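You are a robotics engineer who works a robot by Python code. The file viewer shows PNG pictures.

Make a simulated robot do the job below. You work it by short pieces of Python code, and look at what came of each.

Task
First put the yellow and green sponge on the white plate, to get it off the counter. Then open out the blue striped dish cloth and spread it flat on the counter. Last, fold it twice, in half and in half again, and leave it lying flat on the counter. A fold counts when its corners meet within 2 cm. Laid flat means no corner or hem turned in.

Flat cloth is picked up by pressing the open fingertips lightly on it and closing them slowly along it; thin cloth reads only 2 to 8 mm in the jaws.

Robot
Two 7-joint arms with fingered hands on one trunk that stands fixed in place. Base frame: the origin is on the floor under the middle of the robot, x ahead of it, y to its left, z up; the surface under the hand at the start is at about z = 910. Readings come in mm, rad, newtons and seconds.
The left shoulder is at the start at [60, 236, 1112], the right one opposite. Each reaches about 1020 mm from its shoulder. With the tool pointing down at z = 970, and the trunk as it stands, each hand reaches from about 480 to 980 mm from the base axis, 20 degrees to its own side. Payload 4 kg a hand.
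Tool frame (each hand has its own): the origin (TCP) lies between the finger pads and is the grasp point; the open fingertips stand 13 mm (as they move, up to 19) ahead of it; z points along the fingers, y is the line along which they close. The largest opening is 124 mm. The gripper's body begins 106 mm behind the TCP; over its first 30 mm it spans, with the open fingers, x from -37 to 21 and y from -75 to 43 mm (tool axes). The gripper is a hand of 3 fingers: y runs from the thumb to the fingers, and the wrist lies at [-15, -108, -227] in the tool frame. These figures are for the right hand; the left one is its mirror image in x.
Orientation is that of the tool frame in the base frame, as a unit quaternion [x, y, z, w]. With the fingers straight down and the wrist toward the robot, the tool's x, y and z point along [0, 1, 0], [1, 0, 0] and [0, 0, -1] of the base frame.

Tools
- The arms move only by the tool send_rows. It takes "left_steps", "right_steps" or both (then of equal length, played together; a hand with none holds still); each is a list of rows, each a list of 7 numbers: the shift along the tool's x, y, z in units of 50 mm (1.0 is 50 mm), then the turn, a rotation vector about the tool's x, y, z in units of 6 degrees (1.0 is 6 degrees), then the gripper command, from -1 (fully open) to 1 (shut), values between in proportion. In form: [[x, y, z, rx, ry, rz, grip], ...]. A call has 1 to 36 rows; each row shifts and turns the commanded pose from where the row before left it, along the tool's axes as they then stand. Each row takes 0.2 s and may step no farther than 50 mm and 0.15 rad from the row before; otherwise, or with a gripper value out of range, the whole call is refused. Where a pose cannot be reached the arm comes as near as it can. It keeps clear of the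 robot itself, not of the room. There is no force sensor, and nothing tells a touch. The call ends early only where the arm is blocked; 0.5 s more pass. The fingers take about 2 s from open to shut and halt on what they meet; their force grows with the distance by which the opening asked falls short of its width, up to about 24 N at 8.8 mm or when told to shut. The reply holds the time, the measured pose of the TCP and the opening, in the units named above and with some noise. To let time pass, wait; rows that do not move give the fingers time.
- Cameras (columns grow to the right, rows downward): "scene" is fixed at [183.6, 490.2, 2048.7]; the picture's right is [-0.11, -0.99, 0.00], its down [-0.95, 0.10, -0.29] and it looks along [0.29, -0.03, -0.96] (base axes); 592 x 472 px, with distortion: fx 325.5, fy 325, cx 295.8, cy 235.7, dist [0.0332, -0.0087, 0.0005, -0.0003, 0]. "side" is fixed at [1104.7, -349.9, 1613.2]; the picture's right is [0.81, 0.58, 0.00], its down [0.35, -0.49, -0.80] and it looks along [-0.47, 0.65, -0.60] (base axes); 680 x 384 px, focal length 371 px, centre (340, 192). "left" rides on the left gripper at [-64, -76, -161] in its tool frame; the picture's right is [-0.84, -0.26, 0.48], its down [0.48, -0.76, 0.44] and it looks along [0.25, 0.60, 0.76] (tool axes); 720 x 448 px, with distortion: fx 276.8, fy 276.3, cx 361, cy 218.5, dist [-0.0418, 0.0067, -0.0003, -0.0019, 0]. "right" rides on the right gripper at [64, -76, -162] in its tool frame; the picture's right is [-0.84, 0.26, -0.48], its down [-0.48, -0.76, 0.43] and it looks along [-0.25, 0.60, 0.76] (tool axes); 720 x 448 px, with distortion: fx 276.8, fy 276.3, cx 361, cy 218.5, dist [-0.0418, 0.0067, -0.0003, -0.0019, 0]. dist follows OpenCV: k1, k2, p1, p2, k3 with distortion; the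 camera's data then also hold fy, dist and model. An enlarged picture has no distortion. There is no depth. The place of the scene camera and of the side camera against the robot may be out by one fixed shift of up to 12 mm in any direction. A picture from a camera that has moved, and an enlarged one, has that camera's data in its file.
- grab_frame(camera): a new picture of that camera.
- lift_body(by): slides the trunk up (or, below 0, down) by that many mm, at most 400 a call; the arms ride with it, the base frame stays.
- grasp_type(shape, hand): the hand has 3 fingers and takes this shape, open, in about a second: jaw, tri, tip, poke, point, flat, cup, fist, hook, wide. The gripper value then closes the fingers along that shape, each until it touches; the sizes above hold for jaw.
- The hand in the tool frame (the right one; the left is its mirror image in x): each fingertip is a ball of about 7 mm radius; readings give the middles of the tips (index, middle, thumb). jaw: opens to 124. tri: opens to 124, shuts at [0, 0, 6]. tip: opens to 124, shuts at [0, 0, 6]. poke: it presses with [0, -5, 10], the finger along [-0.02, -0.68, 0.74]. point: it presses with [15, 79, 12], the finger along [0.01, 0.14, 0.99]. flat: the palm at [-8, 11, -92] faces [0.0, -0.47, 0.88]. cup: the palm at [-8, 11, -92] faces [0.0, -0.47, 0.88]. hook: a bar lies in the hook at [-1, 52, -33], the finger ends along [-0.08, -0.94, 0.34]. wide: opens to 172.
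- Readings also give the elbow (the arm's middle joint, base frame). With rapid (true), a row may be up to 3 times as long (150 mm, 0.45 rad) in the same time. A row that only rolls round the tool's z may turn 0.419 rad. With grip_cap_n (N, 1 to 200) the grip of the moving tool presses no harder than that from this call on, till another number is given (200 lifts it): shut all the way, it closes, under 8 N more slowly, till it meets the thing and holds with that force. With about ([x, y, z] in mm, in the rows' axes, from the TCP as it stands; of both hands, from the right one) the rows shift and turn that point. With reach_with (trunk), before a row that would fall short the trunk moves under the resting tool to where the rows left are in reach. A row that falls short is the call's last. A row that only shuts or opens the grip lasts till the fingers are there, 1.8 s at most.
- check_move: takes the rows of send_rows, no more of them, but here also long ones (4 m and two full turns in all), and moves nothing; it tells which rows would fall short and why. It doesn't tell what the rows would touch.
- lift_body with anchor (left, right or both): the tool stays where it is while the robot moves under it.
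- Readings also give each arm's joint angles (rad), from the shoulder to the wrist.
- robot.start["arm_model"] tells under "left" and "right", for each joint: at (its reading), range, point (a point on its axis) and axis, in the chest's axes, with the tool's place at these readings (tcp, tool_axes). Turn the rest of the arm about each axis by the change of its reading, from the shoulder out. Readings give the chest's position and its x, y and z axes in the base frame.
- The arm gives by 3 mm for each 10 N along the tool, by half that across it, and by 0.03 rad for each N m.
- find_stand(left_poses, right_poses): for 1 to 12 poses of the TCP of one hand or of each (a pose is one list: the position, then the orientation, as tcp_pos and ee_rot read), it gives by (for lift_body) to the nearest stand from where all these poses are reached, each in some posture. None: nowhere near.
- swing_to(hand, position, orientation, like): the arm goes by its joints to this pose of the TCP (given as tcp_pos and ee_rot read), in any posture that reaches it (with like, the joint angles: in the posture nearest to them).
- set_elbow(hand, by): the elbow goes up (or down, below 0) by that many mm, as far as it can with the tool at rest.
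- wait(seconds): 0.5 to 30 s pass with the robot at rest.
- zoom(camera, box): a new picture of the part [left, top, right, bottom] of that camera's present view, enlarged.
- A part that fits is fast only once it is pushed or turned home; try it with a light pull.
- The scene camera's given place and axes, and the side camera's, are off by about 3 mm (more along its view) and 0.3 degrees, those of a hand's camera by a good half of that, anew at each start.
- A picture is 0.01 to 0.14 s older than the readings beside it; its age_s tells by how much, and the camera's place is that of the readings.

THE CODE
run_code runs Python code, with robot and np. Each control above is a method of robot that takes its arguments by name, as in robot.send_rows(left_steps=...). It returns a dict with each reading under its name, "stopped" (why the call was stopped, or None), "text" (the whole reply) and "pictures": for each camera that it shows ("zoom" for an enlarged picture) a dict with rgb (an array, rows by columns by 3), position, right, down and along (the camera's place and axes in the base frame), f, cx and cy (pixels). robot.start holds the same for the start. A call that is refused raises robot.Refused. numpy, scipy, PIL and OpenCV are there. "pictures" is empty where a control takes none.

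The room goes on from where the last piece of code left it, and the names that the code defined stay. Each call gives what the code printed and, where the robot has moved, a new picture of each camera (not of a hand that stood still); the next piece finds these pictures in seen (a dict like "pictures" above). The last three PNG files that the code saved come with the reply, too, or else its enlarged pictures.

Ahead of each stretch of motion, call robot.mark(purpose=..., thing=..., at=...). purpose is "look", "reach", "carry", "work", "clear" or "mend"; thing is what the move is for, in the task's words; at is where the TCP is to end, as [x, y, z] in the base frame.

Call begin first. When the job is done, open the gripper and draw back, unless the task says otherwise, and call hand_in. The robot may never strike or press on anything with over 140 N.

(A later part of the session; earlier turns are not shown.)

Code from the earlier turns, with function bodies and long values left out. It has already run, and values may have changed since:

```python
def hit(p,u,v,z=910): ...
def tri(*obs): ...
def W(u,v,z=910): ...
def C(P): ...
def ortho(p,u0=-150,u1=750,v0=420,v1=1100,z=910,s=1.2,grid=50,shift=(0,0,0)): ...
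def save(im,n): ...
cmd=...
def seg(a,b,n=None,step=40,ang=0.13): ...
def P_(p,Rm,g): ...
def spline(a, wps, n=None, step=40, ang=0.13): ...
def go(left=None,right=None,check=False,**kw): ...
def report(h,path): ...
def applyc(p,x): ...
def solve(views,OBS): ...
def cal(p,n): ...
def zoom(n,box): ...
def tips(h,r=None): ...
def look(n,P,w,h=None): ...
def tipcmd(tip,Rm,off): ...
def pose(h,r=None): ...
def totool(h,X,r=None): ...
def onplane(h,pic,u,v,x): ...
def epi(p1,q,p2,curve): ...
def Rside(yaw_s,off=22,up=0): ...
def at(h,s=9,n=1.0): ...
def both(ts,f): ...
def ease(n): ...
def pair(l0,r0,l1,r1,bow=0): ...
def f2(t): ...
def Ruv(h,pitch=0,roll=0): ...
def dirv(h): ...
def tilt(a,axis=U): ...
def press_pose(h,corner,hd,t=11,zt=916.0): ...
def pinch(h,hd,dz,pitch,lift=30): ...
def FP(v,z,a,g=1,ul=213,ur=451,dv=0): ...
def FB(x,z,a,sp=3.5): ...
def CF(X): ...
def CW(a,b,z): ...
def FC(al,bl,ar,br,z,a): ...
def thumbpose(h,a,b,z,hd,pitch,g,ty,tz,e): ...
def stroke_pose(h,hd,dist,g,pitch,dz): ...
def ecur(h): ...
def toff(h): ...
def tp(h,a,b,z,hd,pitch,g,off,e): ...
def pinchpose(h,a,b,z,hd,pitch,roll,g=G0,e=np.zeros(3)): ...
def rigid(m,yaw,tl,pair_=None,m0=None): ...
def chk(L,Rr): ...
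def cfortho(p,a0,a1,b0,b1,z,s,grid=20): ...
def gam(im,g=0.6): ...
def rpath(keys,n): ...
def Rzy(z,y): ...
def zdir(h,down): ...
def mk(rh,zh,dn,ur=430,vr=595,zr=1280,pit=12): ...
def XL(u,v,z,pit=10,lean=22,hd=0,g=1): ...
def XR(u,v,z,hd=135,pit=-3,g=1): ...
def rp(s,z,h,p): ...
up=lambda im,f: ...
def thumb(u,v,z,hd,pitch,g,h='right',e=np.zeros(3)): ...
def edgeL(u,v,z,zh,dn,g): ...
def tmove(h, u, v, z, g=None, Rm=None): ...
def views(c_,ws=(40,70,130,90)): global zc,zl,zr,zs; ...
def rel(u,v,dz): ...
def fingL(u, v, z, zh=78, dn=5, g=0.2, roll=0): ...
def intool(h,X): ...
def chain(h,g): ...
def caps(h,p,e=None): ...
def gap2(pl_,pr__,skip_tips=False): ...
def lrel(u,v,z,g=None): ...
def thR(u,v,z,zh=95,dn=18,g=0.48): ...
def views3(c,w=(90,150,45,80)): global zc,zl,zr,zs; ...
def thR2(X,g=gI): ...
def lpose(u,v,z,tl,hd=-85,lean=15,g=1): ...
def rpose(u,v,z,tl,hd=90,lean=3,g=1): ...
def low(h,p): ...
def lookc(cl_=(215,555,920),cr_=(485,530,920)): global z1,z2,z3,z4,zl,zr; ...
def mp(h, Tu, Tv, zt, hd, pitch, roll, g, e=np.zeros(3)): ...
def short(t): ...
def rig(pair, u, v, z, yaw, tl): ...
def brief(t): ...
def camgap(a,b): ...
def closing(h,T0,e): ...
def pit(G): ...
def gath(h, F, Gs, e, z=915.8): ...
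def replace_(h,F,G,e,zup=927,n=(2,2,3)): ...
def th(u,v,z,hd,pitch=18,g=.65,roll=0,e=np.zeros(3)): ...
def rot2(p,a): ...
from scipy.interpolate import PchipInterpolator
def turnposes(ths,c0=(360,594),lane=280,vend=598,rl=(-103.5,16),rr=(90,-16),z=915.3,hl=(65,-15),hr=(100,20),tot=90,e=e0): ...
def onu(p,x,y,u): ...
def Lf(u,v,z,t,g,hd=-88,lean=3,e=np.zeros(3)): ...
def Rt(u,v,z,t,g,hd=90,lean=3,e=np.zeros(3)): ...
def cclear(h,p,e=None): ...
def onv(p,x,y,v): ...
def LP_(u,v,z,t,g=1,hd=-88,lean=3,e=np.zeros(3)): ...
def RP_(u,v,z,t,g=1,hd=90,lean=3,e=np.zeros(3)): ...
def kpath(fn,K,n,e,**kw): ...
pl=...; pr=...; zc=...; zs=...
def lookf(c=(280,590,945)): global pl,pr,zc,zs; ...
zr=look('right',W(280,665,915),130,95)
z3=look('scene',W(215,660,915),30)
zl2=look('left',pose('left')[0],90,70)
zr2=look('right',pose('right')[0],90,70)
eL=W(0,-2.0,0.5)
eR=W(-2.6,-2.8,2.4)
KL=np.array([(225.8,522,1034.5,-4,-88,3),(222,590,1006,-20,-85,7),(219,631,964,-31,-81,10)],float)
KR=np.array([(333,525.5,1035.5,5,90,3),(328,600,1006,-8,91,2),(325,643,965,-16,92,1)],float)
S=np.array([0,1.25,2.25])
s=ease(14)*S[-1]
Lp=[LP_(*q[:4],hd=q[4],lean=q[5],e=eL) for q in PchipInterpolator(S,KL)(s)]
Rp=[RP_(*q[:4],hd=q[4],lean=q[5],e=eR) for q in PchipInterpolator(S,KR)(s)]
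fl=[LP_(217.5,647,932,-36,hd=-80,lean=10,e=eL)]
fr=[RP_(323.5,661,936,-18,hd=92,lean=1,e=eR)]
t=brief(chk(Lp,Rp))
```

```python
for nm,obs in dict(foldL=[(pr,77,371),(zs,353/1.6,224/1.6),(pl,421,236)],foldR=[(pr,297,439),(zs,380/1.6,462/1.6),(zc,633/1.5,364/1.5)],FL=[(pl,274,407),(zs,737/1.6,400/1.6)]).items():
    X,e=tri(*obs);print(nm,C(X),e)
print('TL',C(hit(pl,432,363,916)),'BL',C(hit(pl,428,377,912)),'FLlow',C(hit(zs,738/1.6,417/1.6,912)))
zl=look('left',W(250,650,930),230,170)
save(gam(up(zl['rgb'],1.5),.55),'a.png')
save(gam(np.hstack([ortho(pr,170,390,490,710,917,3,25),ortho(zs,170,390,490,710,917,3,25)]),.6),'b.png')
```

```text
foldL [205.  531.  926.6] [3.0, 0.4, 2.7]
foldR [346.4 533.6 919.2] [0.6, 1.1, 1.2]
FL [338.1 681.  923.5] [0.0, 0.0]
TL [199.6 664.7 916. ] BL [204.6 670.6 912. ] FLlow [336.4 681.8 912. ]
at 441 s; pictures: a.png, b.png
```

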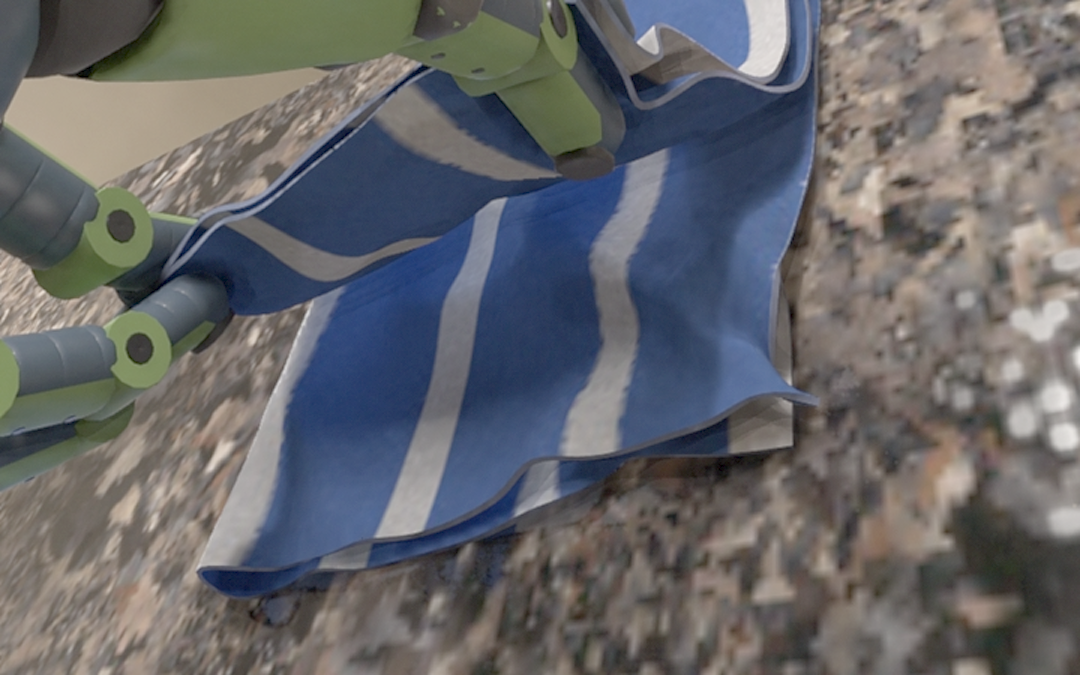

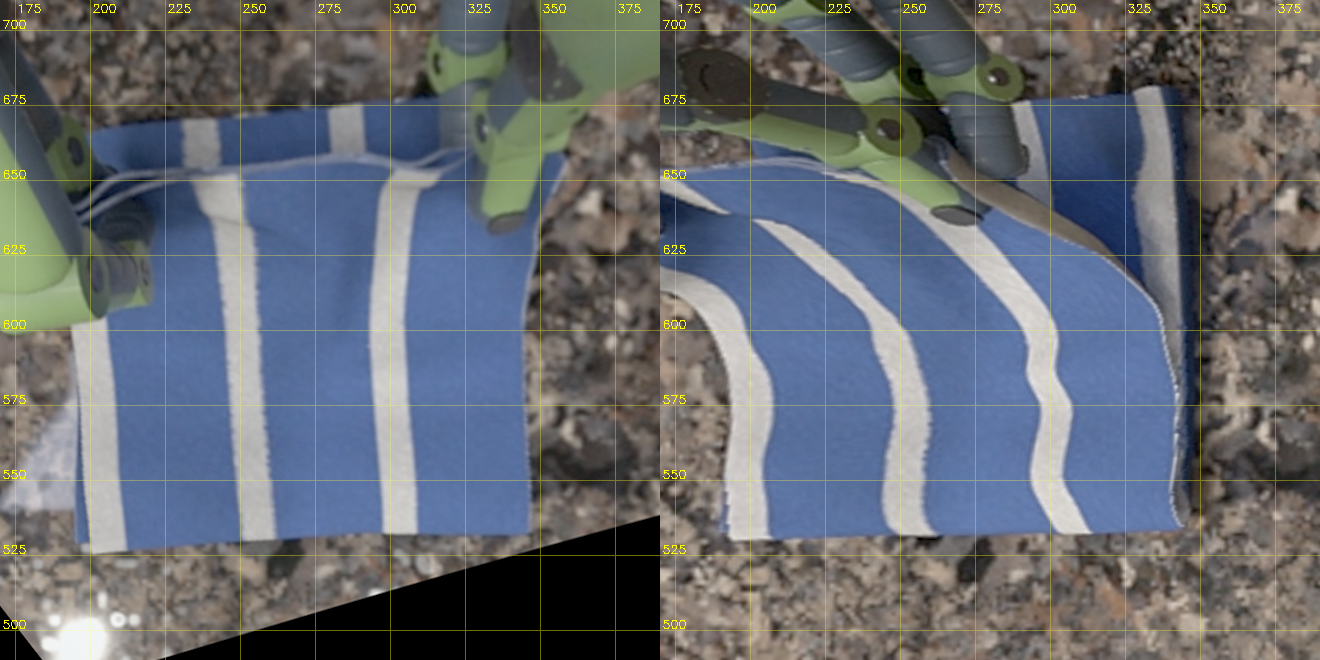

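```python
eL=W(-1.3,-0.3,2.4);eR=W(-4.8,-1.9,2.0)
La=LP_(219,652.5,934,-37,hd=-80,lean=11,e=eL);Ra=RP_(324,662.5,932.5,-16.5,hd=92,lean=0,e=eR)
Lp=spline(cmd['left'],[LP_(219,645,948,-34,hd=-80.5,lean=10.5,e=eL),La],n=6);Rp=spline(cmd['right'],[RP_(324,656,947,-16.5,hd=92,lean=0.5,e=eR),Ra],n=6)
def Lth(u,v,z,t,g,hd=-80,lean=11,e=np.zeros(3)):
    Rm=lpose(0,0,0,t,hd,lean)[1];G=(1-g)*62
    return P_(W(u,v,z)-Rm@np.array([0.3,-(G/2+7.0),7.6])-e,Rm,g)
T0=C(La[0]+eL+La[1]@np.array([0.3,-5,7.2]));print('left thumb',T0)
rel_l=[Lth(T0[0],T0[1]+12,T0[2],-37,.55,e=eL),Lth(T0[0]-3,T0[1]+36,T0[2]+1,-33,.5,e=eL)]
t=brief(chk(Lp,Rp));print(t,brief(chk(Lp+rel_l,Rp)));report('left',Lp+rel_l);print(low('left',La),low('right',Ra))
if t=='OK':
    r=go(left=Lp,right=Rp)
    for h in('left','right'): print(h,[C(t).round(1) for t in tips(h)])
    lookf((280,620,925))
    zl=look('left',W(250,660,925),230,170);zr=look('right',W(270,640,925),330,250)
    save(gam(np.hstack([zl['rgb'],zr['rgb']]),.55),'c.png')
```

```text
left thumb [218.5 656.6 929.1]
OK OK
left 8 rows; wrist max 745 {'kettle': 55, 'handle': 227, 'switch': 182, 'shelf': 239}
920.6179704138158 924.634143736107
left uvz [218.4 658.7 936.7] err [-0.6  1.5  1.3] aerr 0.3 g 1.00 gap 0.0 [[-8.5, 8.3, 5.7], [8.7, 8.8, 4.4], [0.2, -4.3, 7.2]] q [0.408, 1.11, 0.103, 0.869, -2.651, -2.004, 0.801]
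right uvz [325.  663.  939.1] err [-3.8 -1.9  2.6] aerr 0.2 g 1.00 gap 0.0 [[8.3, 9.0, 4.1], [-9.2, 6.7, 5.2], [-0.4, -4.3, 6.9]] q [-0.726, 1.41, -0.457, 0.595, 0.288, 1.021, -0.307]
t 443.7 stopped None chest [3.1, 2.1, 1112.5]
left [array([212.6, 646.9, 936.9]), array([229.1, 651.6, 939.1]), array([219.2, 657.9, 928.4])]
right [array([316.4, 670.1, 932.7]), array([334. , 668.2, 932.1]), array([325.6, 656.9, 933.7])]
at 444 s; pictures: scene, right, left, side, a.png, b.png, c.png
```

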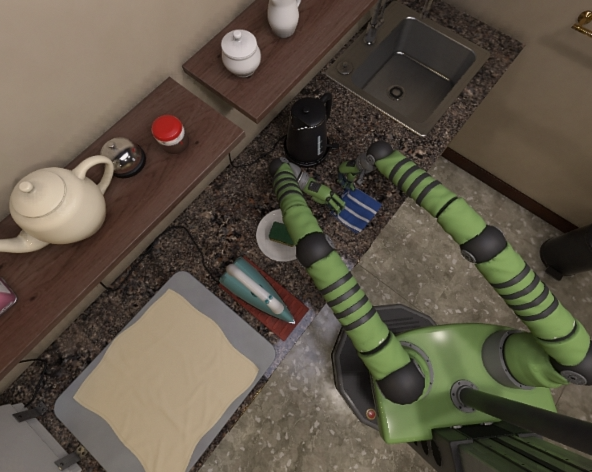

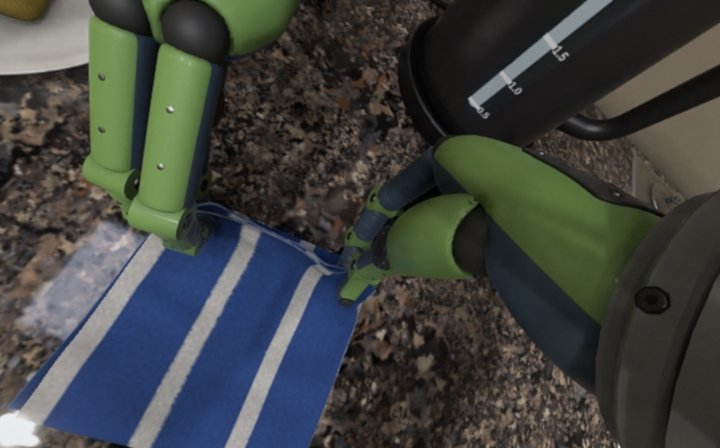

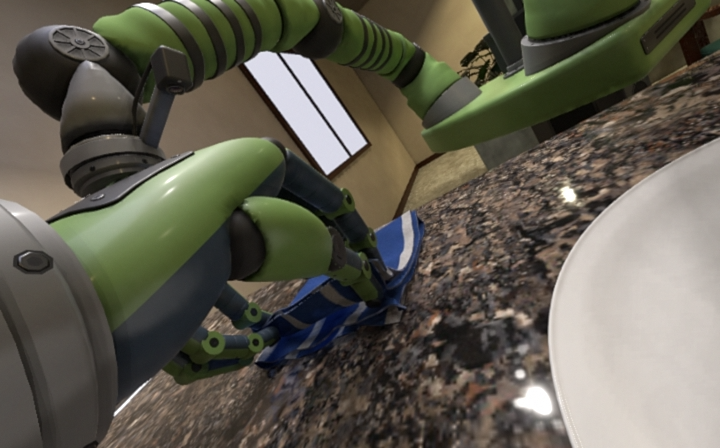

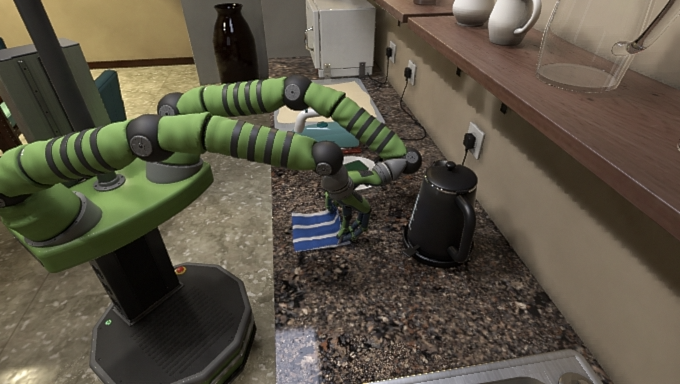

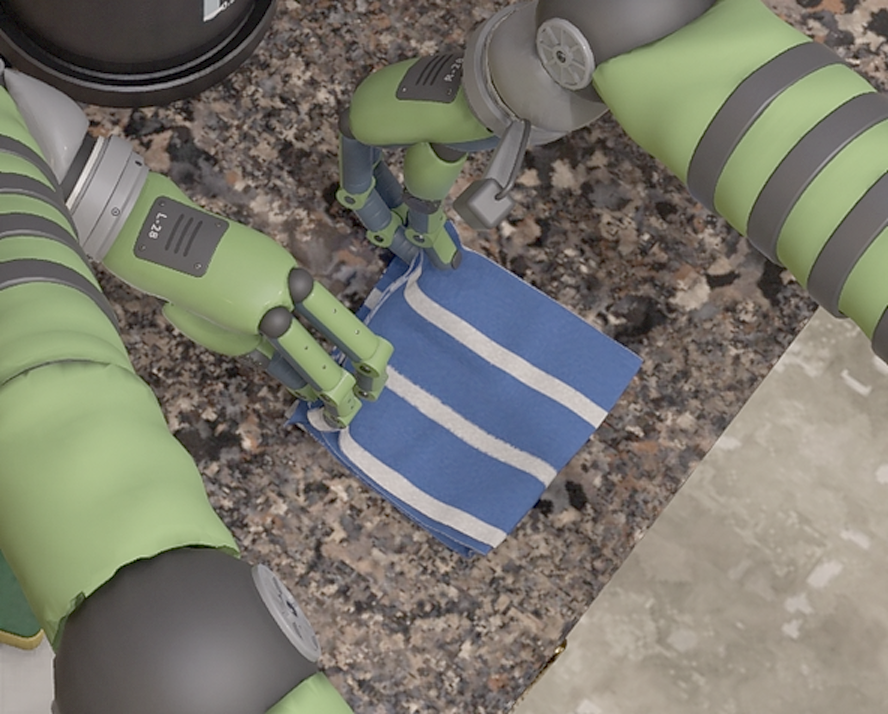

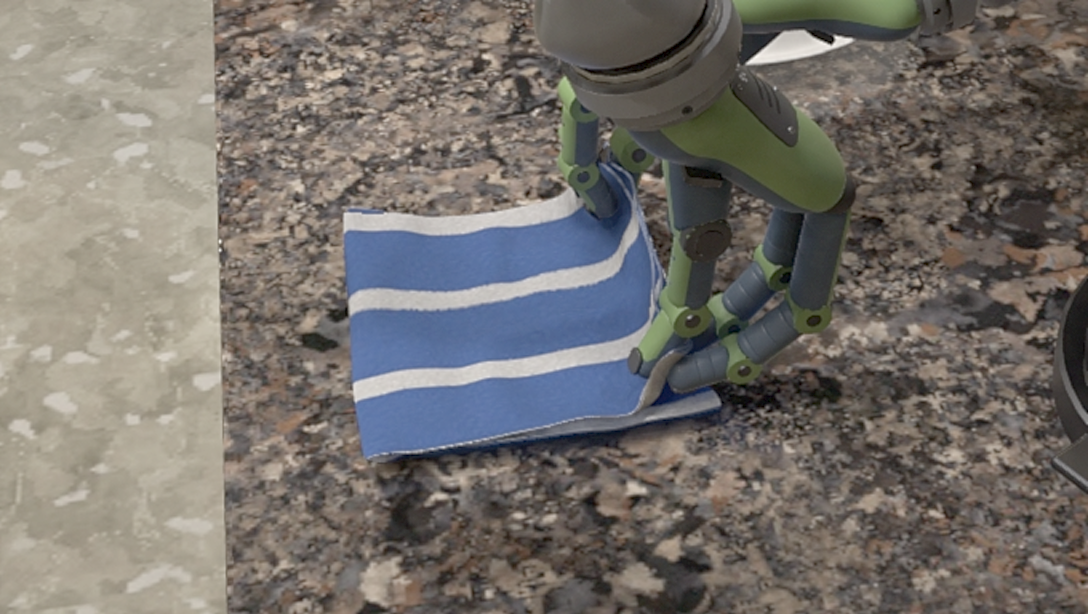

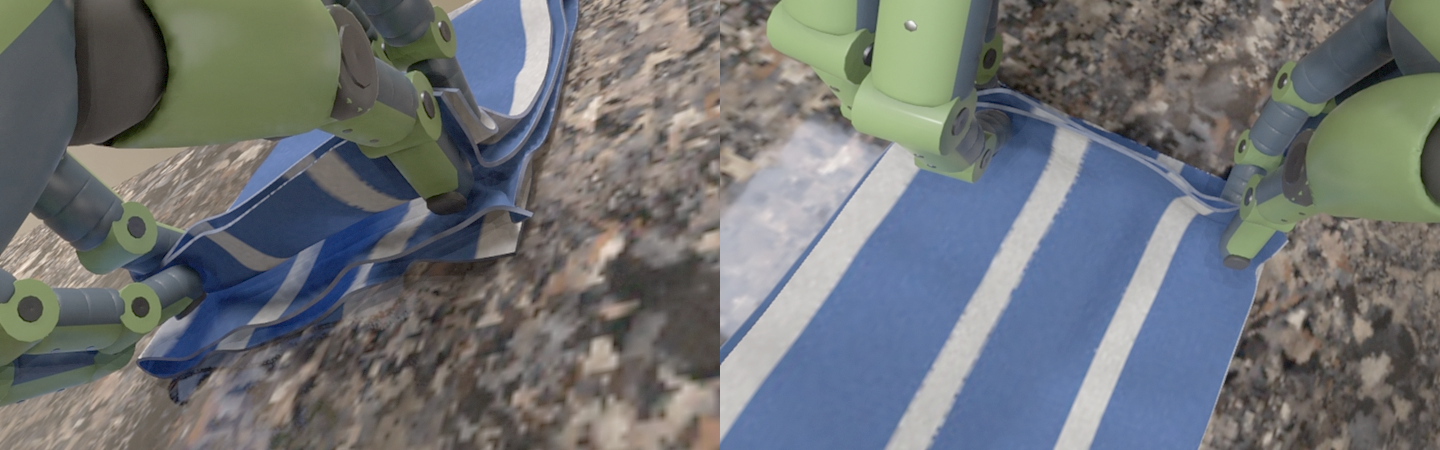

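```python
print('TL',C(hit(zc,284/1.5,422/1.5,916)),C(hit(zl,532,216,916)),'BL',C(hit(zl,515,253,912)))
X,e=tri((zl,138,364),(zs,720/1.6,402/1.6));print('FL',C(X),e)
print('fold',C(hit(zc,485/1.5,553/1.5,922)),C(hit(zc,642/1.5,362/1.5,919)))
save(gam(np.hstack([ortho(zc,170,390,490,710,918,3,25),ortho(zs,170,390,490,710,918,3,25)]),.6),'b.png')
```

```text
TL [198.6 667.2 916. ] [197.1 668.6 916. ] BL [203.4 674.5 912. ]
FL [339.8 684.5 919.8] [0.2, 0.2]
fold [204.7 538.9 922. ] [348.6 537.2 919. ]
at 444 s; pictures: b.png
```

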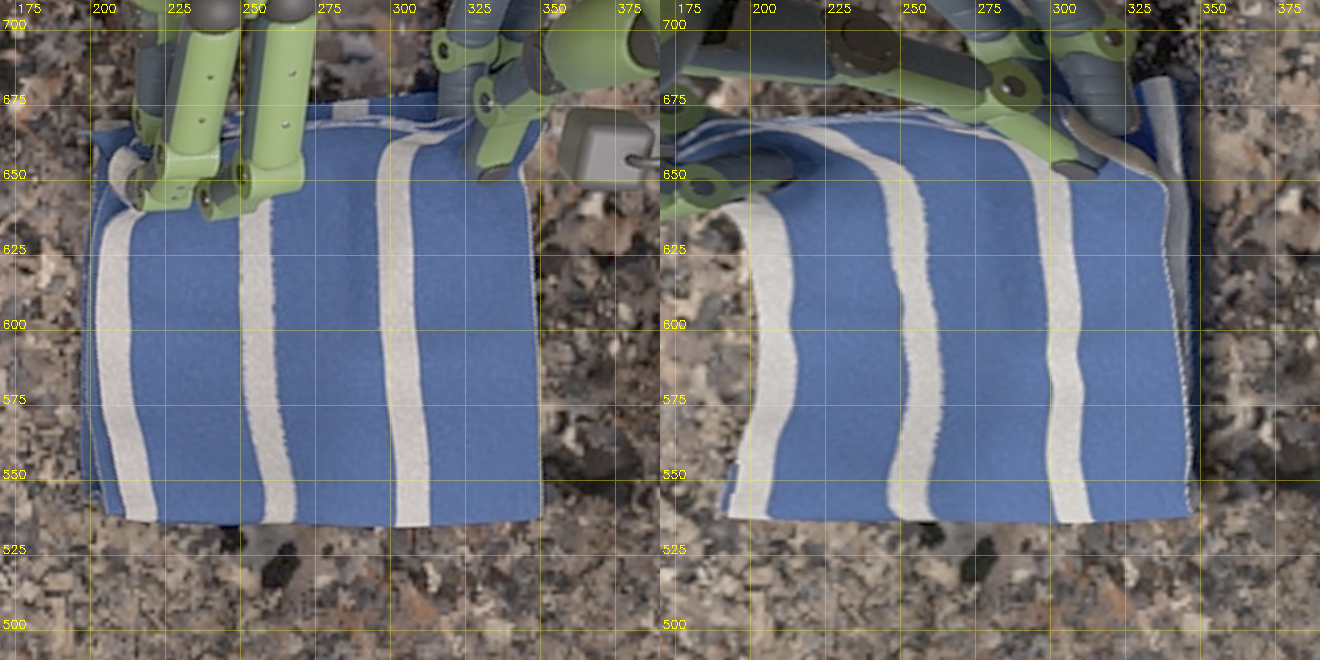

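```python
eL=W(-0.6,1.2,1.4);eR=W(-3.8,-1.9,2.5)
def Rf(u,v,z,t,g,hd=92,lean=0,e=np.zeros(3)):
    Rm=rpose(0,0,0,t,hd,lean)[1];G=(1-g)*62
    return P_(W(u,v,z)-Rm@np.array([-0.5,G/2+7,4.7])-e,Rm,g)
Lp=seg(cmd['left'],Lth(218,667,928.5,-37,.55,e=eL),6)
Rp=seg(cmd['right'],Rf(325,684,932,-16.5,.5,e=eR),6)
t=brief(chk(Lp,Rp));print(t,[round(low('left',p),1) for p in Lp],[round(low('right',p),1) for p in Rp])
if t=='OK':
    robot.mark(purpose='clear',thing='dish cloth',at=Rp[-1][0].tolist())
    r=go(left=Lp,right=Rp)
    for h in('left','right'): print(h,[C(t).round(1) for t in tips(h)])
    def lookg():
        global zl,zr,zc,zs
        zl=look('left',W(250,665,925),230,170);zr=look('right',W(275,650,925),330,250)
        zc=look('scene',W(275,630,920),75);zs=look('side',W(275,630,920),100)
        save(gam(np.hstack([zl['rgb'],zr['rgb']]),.55),'a.png');save(gam(up(zc['rgb'],1.5),.6),'b.png');save(gam(up(zs['rgb'],1.5),.6),'c.png')
    lookg()
```

```text
OK [919.5, 919.8, 920.2, 920.5, 920.8, 921.1] [925.1, 925.1, 925.0, 924.9, 924.8, 924.7]
left uvz [219.1 653.5 947.3] err [-1.3 -0.6  1.3] aerr 0.3 g 0.55 gap 27.7 [[-7.7, 21.4, 5.0], [9.3, 20.6, 5.4], [-0.6, -22.0, 8.6]] q [0.401, 1.086, 0.103, 0.895, -2.644, -1.997, 0.806]
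right uvz [325.4 663.2 943.1] err [-3.7 -2.5  2.7] aerr 0.2 g 0.50 gap 30.5 [[8.2, 21.6, 5.2], [-9.6, 21.8, 4.8], [0.3, -23.0, 7.9]] q [-0.724, 1.41, -0.457, 0.581, 0.286, 1.033, -0.304]
t 445.3 stopped None chest [3.2, 2.1, 1112.5]
left [array([216.2, 632.2, 956.2]), array([232.6, 636.8, 956.2]), array([216.5, 665.2, 926.9])]
right [array([316.4, 682.1, 932.1]), array([334.2, 683.1, 932.2]), array([325.9, 638.9, 942. ])]
at 445 s; pictures: scene, right, left, side, a.png, b.png, c.png
```

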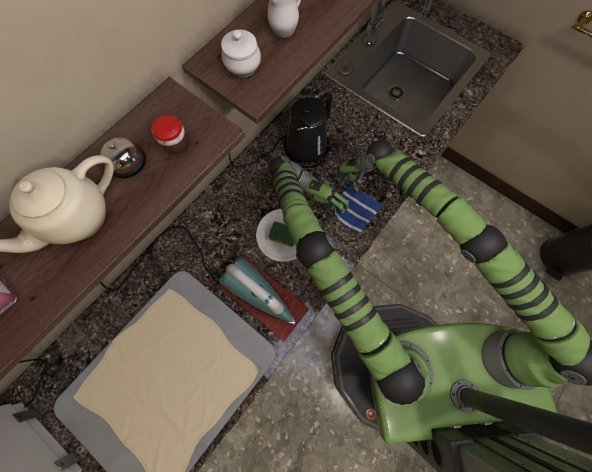

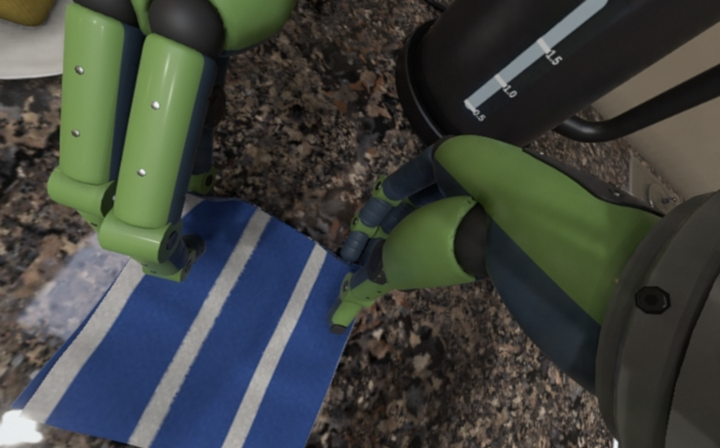

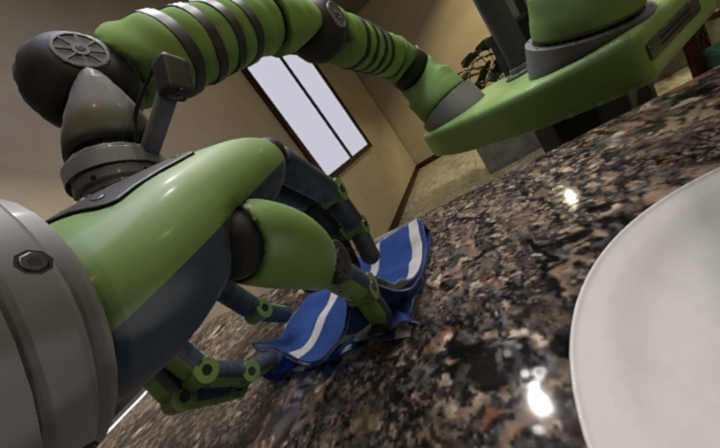

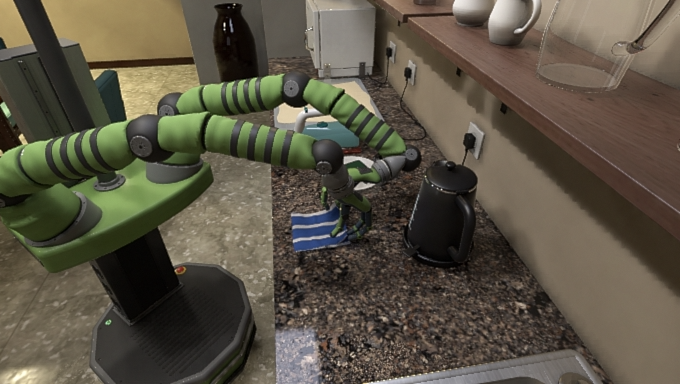

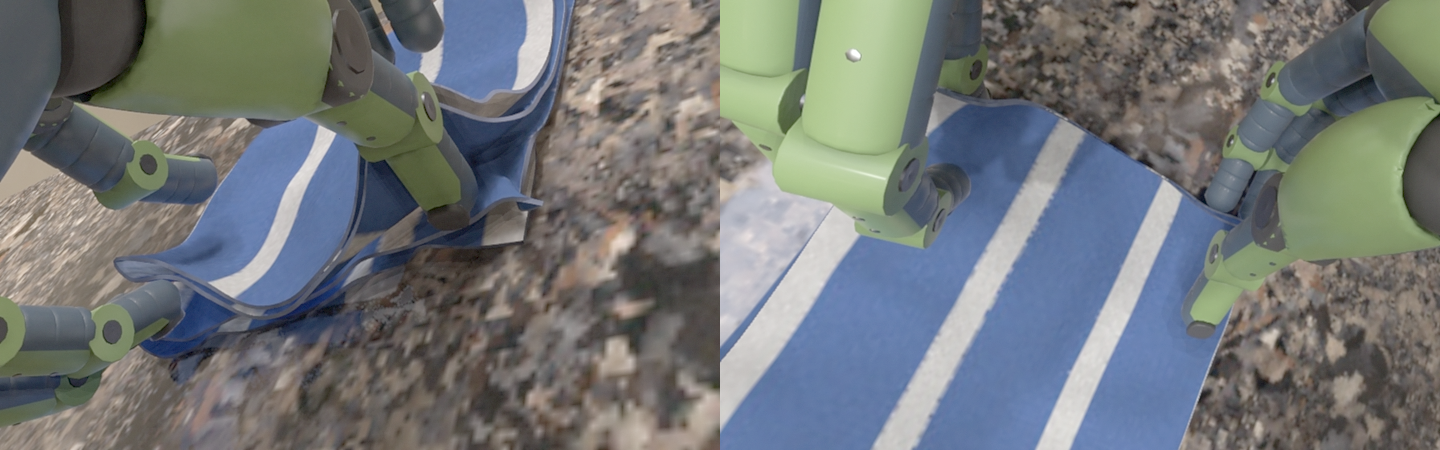

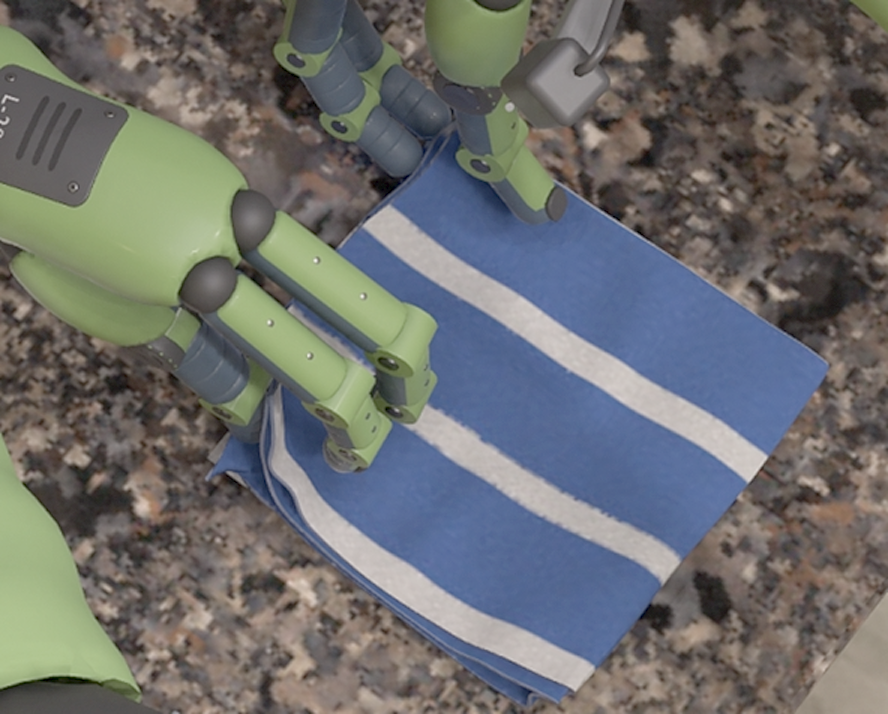

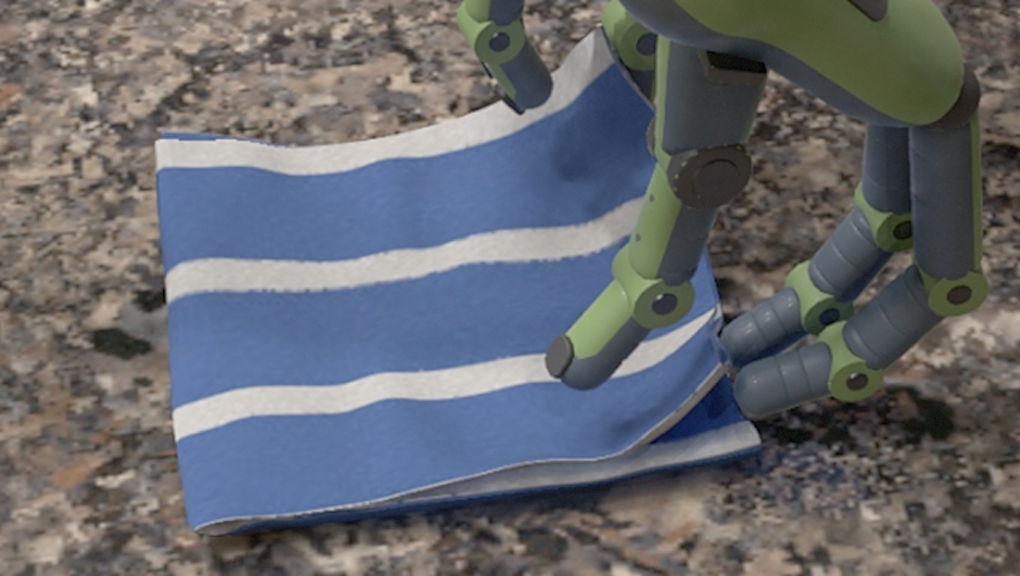

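```python
Lp=spline(cmd['left'],[Lth(215,682,929.5,-35,.5,e=eL),Lth(212,696,933,-32,.45,e=eL)],n=6)
Rp=spline(cmd['right'],[Rf(325,694,932.5,-15,.25,e=eR),Rf(325,703,935,-12,.1,e=eR)],n=6)
t=brief(chk(Lp,Rp));print(t,[round(low('left',p),1) for p in Lp],[round(low('right',p),1) for p in Rp]);report('left',Lp);report('right',Rp)
if t=='OK':
    r=go(left=Lp,right=Rp)
    for h in('left','right'): print(h,[C(t).round(1) for t in tips(h)])
    lookg()
```

```text
OK [921.3, 921.7, 922.3, 923.4, 924.6, 925.6] [925.1, 925.3, 926.1, 926.9, 927.5, 927.9]
left 6 rows; wrist max 742 {'kettle': 57, 'handle': 229, 'switch': 186, 'shelf': 253}
right 6 rows; wrist max 765 {'kettle': 79, 'handle': 184, 'switch': 92, 'shelf': 243}
left uvz [214.6 678.6 951.7] err [-0.3 -0.4  0.6] aerr 0.3 g 0.45 gap 33.9 [[-8.7, 23.7, 4.9], [8.6, 23.6, 5.4], [-0.2, -24.8, 8.5]] q [0.415, 1.086, 0.138, 0.822, -2.717, -1.995, 0.81]
right uvz [324.2 668.4 948.6] err [-5.3 -3.3  4.2] aerr 0.3 g 0.10 gap 56.2 [[7.8, 34.9, 5.0], [-9.0, 34.2, 5.0], [-0.4, -35.6, 8.0]] q [-0.749, 1.346, -0.442, 0.719, 0.3, 0.897, -0.337]
t 446.9 stopped None chest [3.1, 1.8, 1112.2]
left [array([211.1, 654.5, 960. ]), array([227.9, 658.5, 960.7]), array([211.9, 694.5, 931. ])]
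right [array([315.1, 701.2, 936.4]), array([332. , 701.1, 936.4]), array([325.9, 632. , 948.3])]
at 447 s; pictures: scene, right, left, side, a.png, b.png, c.png
```

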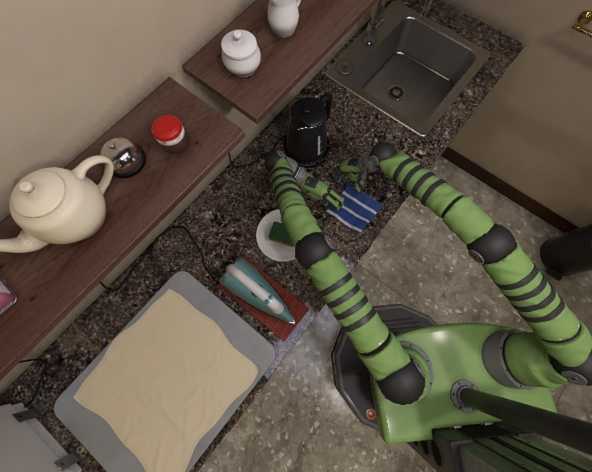

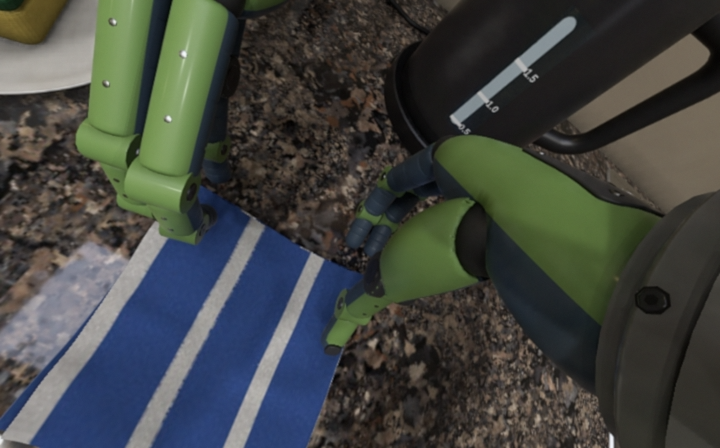

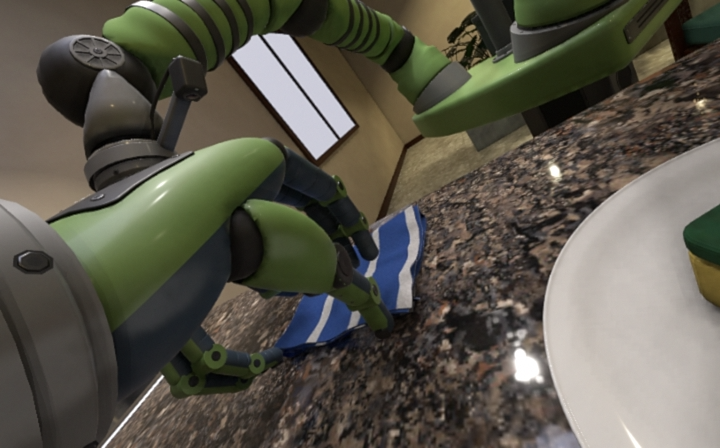

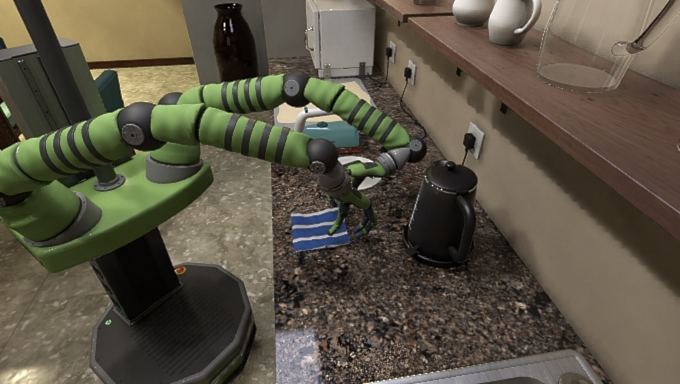

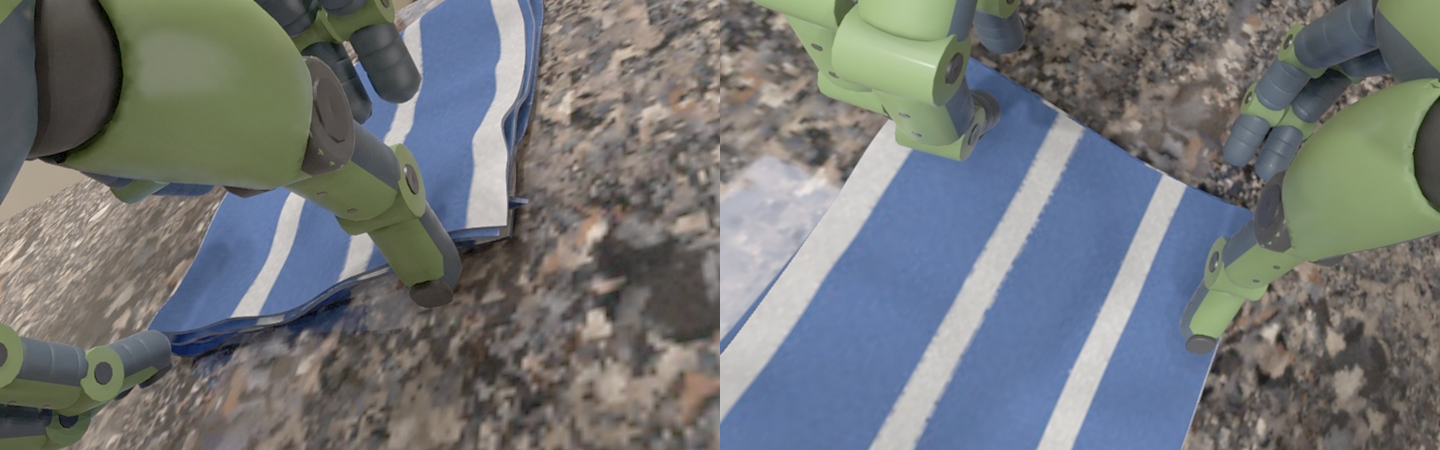

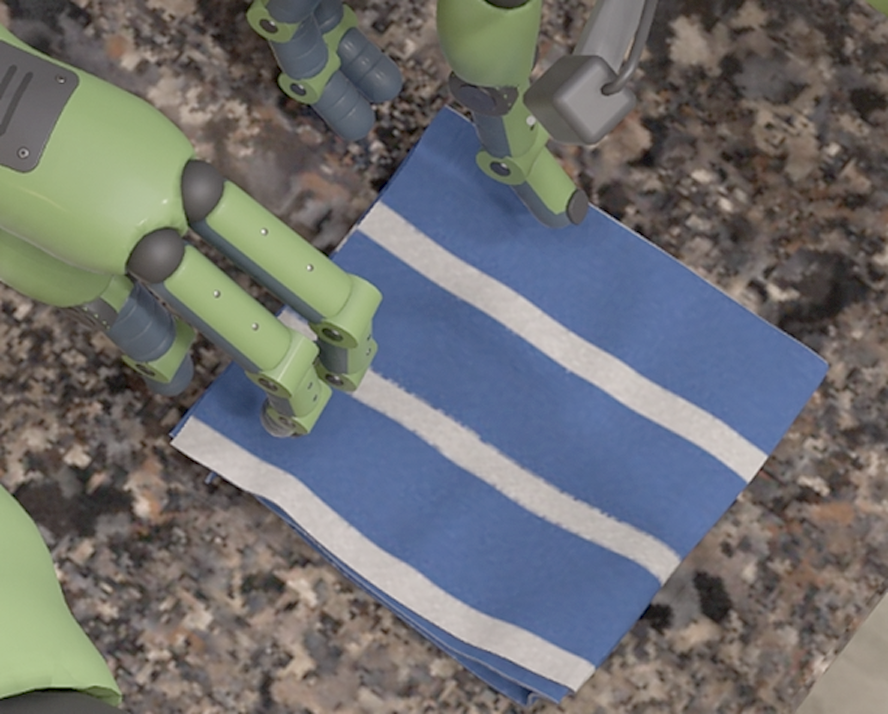

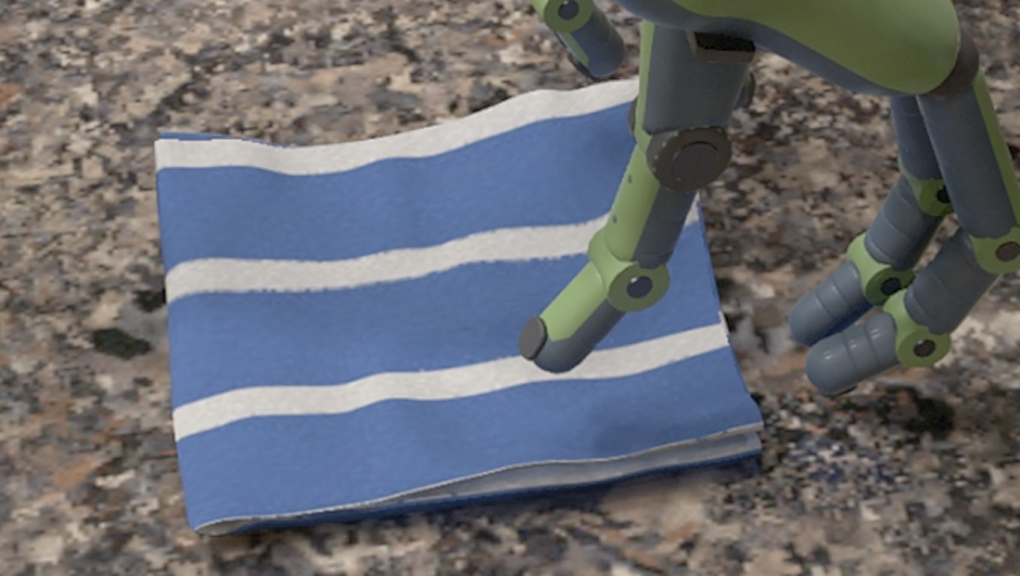

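```python
zl2=look('left',W(203,672,920),70,50);z3=look('scene',W(203,672,920),22)
zl3=look('left',W(203,600,920),130,130)
save(gam(up(zl2['rgb'],1.5),.5),'a.png');save(gam(up(z3['rgb'],1.5),.55),'b.png');save(gam(up(zl3['rgb'],1.5),.5),'c.png')
for nm,obs in dict(BR=[(zc,171/1.5,443/1.5),(zl,507,226)],TL=[(zc,207/1.5,480/1.5),(zl,528,201)],FR=[(zc,447/1.5,106/1.5),(zs,762/1.5,423/1.5)],foldL=[(zc,559/1.5,704/1.5),(zs,155/1.5,141/1.5)],foldR=[(zc,829/1.5,367/1.5),(zs,192/1.5,528/1.5)]).items():
    X,e=tri(*obs);print(nm,C(X),e)
print('FL',C(hit(zs,760/1.5,445/1.5,918)))
```

```text
BR [197.3 680.8 920.6] [0.3, 0.3]
TL [197.2 665.7 913. ] [0.1, 0.1]
FR [341.8 683.1 927.3] [1.2, 1.2]
foldL [202.6 536.5 924.8] [0.1, 0.1]
foldR [348.5 537.4 919.6] [0.9, 0.9]
FL [340.  684.3 918. ]
at 447 s; pictures: a.png, b.png, c.png
```

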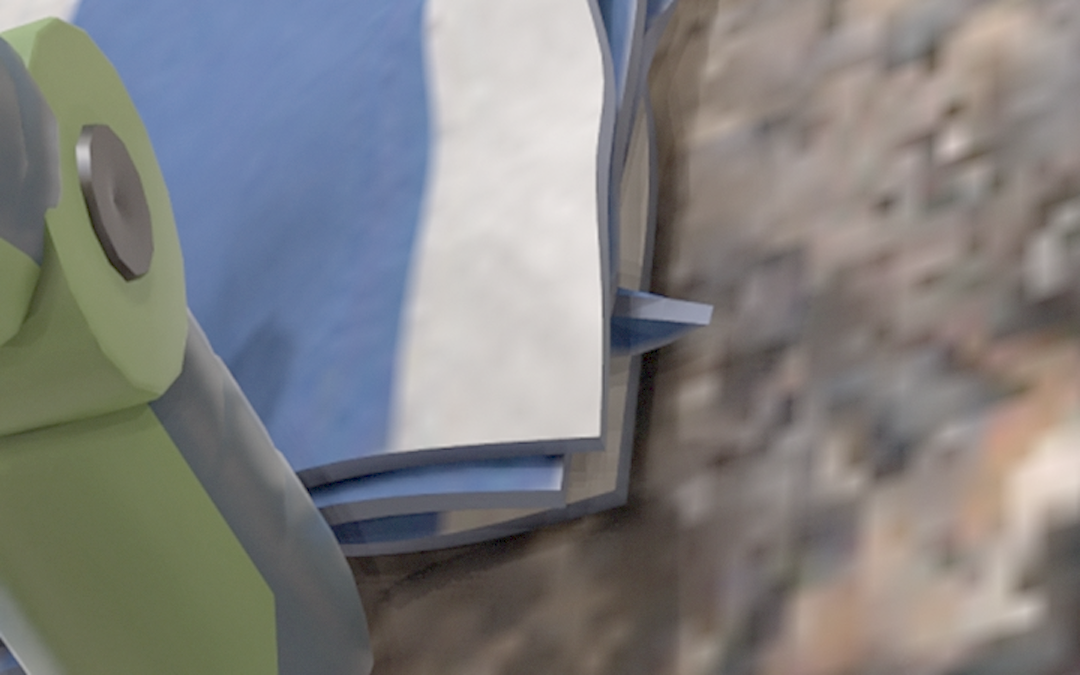

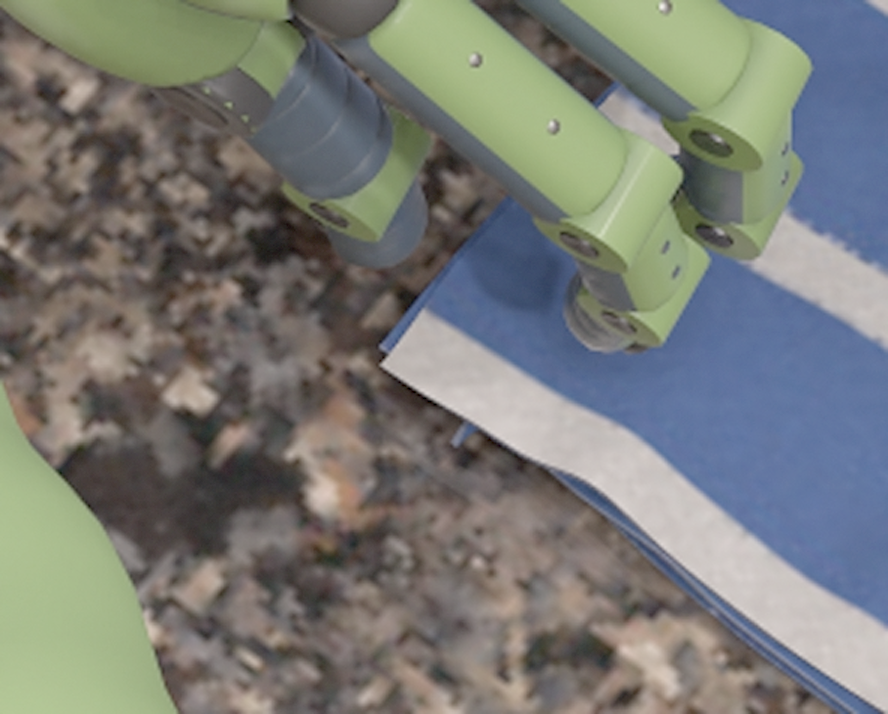

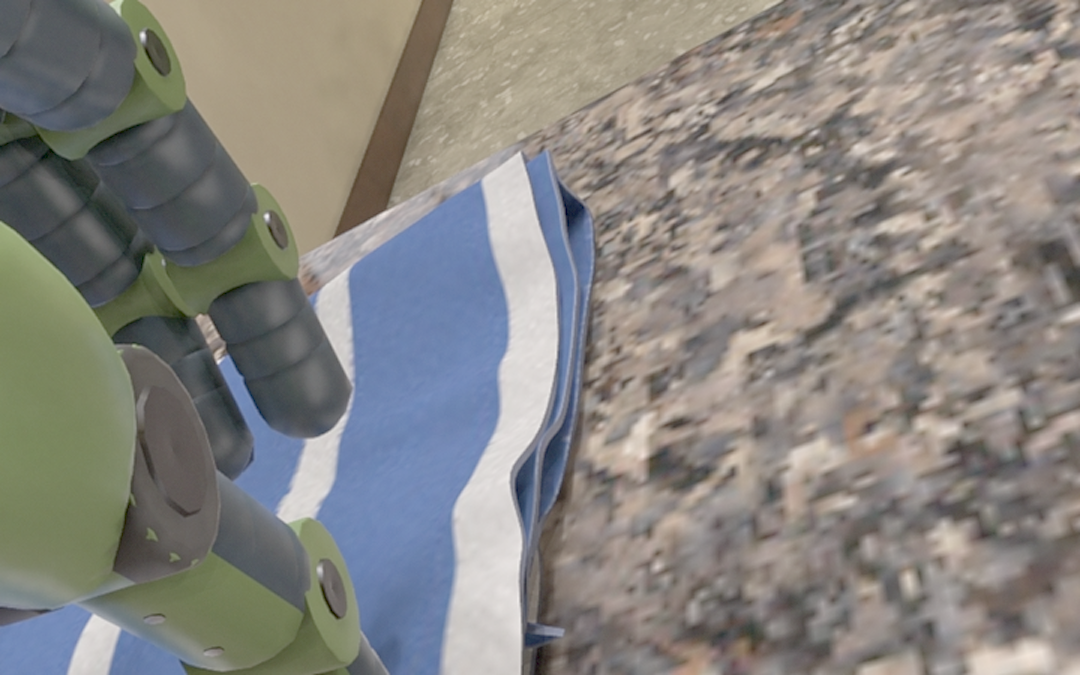

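```python
import itertools
Cn={}
for nm,obs in dict(BR=[(zl2,601/1.5,443/1.5),(z3,381/1.5,365/1.5)],TR=[(zl2,562/1.5,499/1.5),(z3,380/1.5,348/1.5)],TL=[(zl2,711/1.5,314/1.5),(z3,455/1.5,445/1.5)]).items():
    X,e=tri(*obs);Cn[nm]=X;print(nm,C(X),e)
Cn['BL']=hit(zl2,625/1.5,497/1.5,911.5);print('BL',C(Cn['BL']))
for a,b in itertools.combinations(Cn,2): d=Cn[a]-Cn[b];print(a,b,'3D %.1f'%np.linalg.norm(d),'plan %.1f'%np.linalg.norm(d[:2]))
print(C(zl2['position']))
z5=look('scene',Cn['TL'],10);z6=look('left',Cn['TL'],30,22)
save(gam(np.hstack([z5['rgb'][:450],z6['rgb'][:450]]),.5),'a.png')
```

```text
BR [197.3 680.8 920.5] [0.5, 0.5]
TR [199.8 682.8 919.7] [0.6, 0.6]
TL [197.  665.3 912.6] [0.5, 0.5]
BL [202.8 675.2 911.5]
BR TR 3D 3.4 plan 3.2
BR TL 3D 17.4 plan 15.5
BR BL 3D 11.9 plan 7.8
TR TL 3D 19.1 plan 17.7
TR BL 3D 11.5 plan 8.1
TL BL 3D 11.6 plan 11.5
[ 107.6  809.9 1039.9]
at 447 s; pictures: a.png
```

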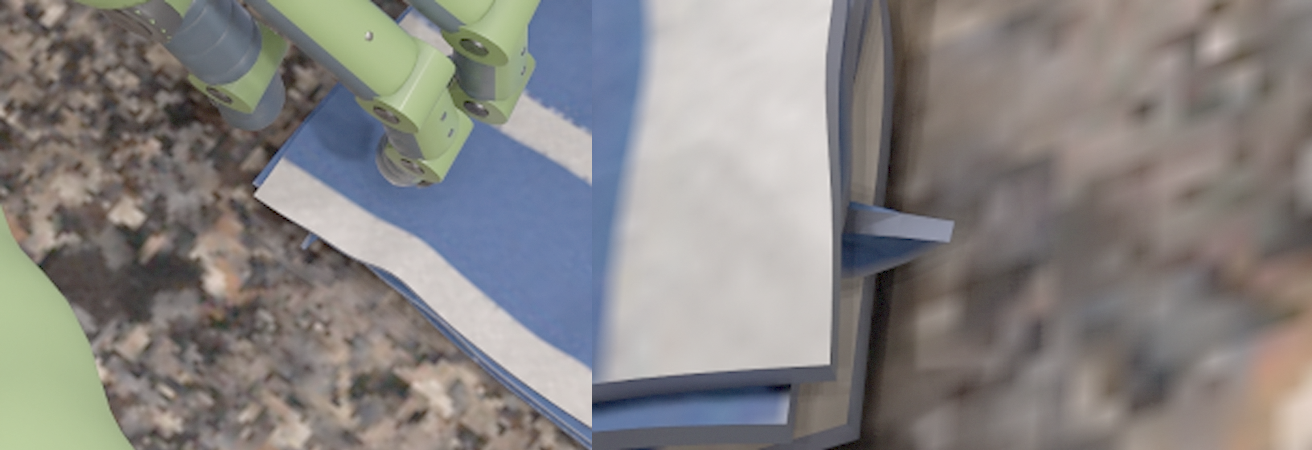

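```python
print('TR edge',C(hit(z3,450/1.5,258/1.5,919.5)),C(hit(z3,508/1.5,200/1.5,919.5)),C(hit(zl2,420/1.5,500/1.5,919.5)),C(hit(zl2,325/1.5,518/1.5,919.5)))
print('BL edge',C(hit(zl2,420/1.5,546/1.5,911.5)),C(hit(zl2,345/1.5,550/1.5,911.5)))
def Lth(u,v,z,t,g,hd=-80,lean=11,e=np.zeros(3)):
    Rm=lpose(0,0,0,t,hd,lean)[1];G=(1-g)*62;tz=np.interp(G,[0,8,18,32,45,55,80],[6.8,7.3,7.9,8.3,7.4,6.8,5.5])
    return P_(W(u,v,z)-Rm@np.array([0,-(G/2+7.7),tz])-e,Rm,g)
eL=W(-0.5,-0.4,0.8)
seqL=[Lth(211,695,920,-20,.45,e=eL),Lth(211,687.5,918.6,-20,.45,e=eL),Lth(211,682,930,-32,.25,e=eL),Lth(210,672,936,-38,.1,e=eL),Lth(208,657,923,-38,.1,e=eL),Lth(204,688,922,-36,.1,e=eL)]
ra=RP_(372,600,1010,8,g=.1,hd=88,lean=6)
print(brief(chk(seqL,[ra])));report('left',seqL)
for p in seqL:
    A,r_=caps('left',p,eL);print('finger low %.0f'%(A[:70,2]-r_[:70]).min(),'camgap',round(camgap(p,ra)))
```

```text
TR edge [217.8 683.3 919.5] [231.1 682.3 919.5] [209.9 679.7 919.5] [216.1 678.9 919.5]
BL edge [216.1 674.4 911.5] [221.4 673.  911.5]
OK
left 6 rows; wrist max 735 {'kettle': 63, 'handle': 234, 'switch': 194, 'shelf': 228}
finger low 933 camgap 126
finger low 931 camgap 125
finger low 958 camgap 120
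finger low 975 camgap 118
finger low 962 camgap 122
finger low 959 camgap 125
at 447 s; pictures: scene, side
```

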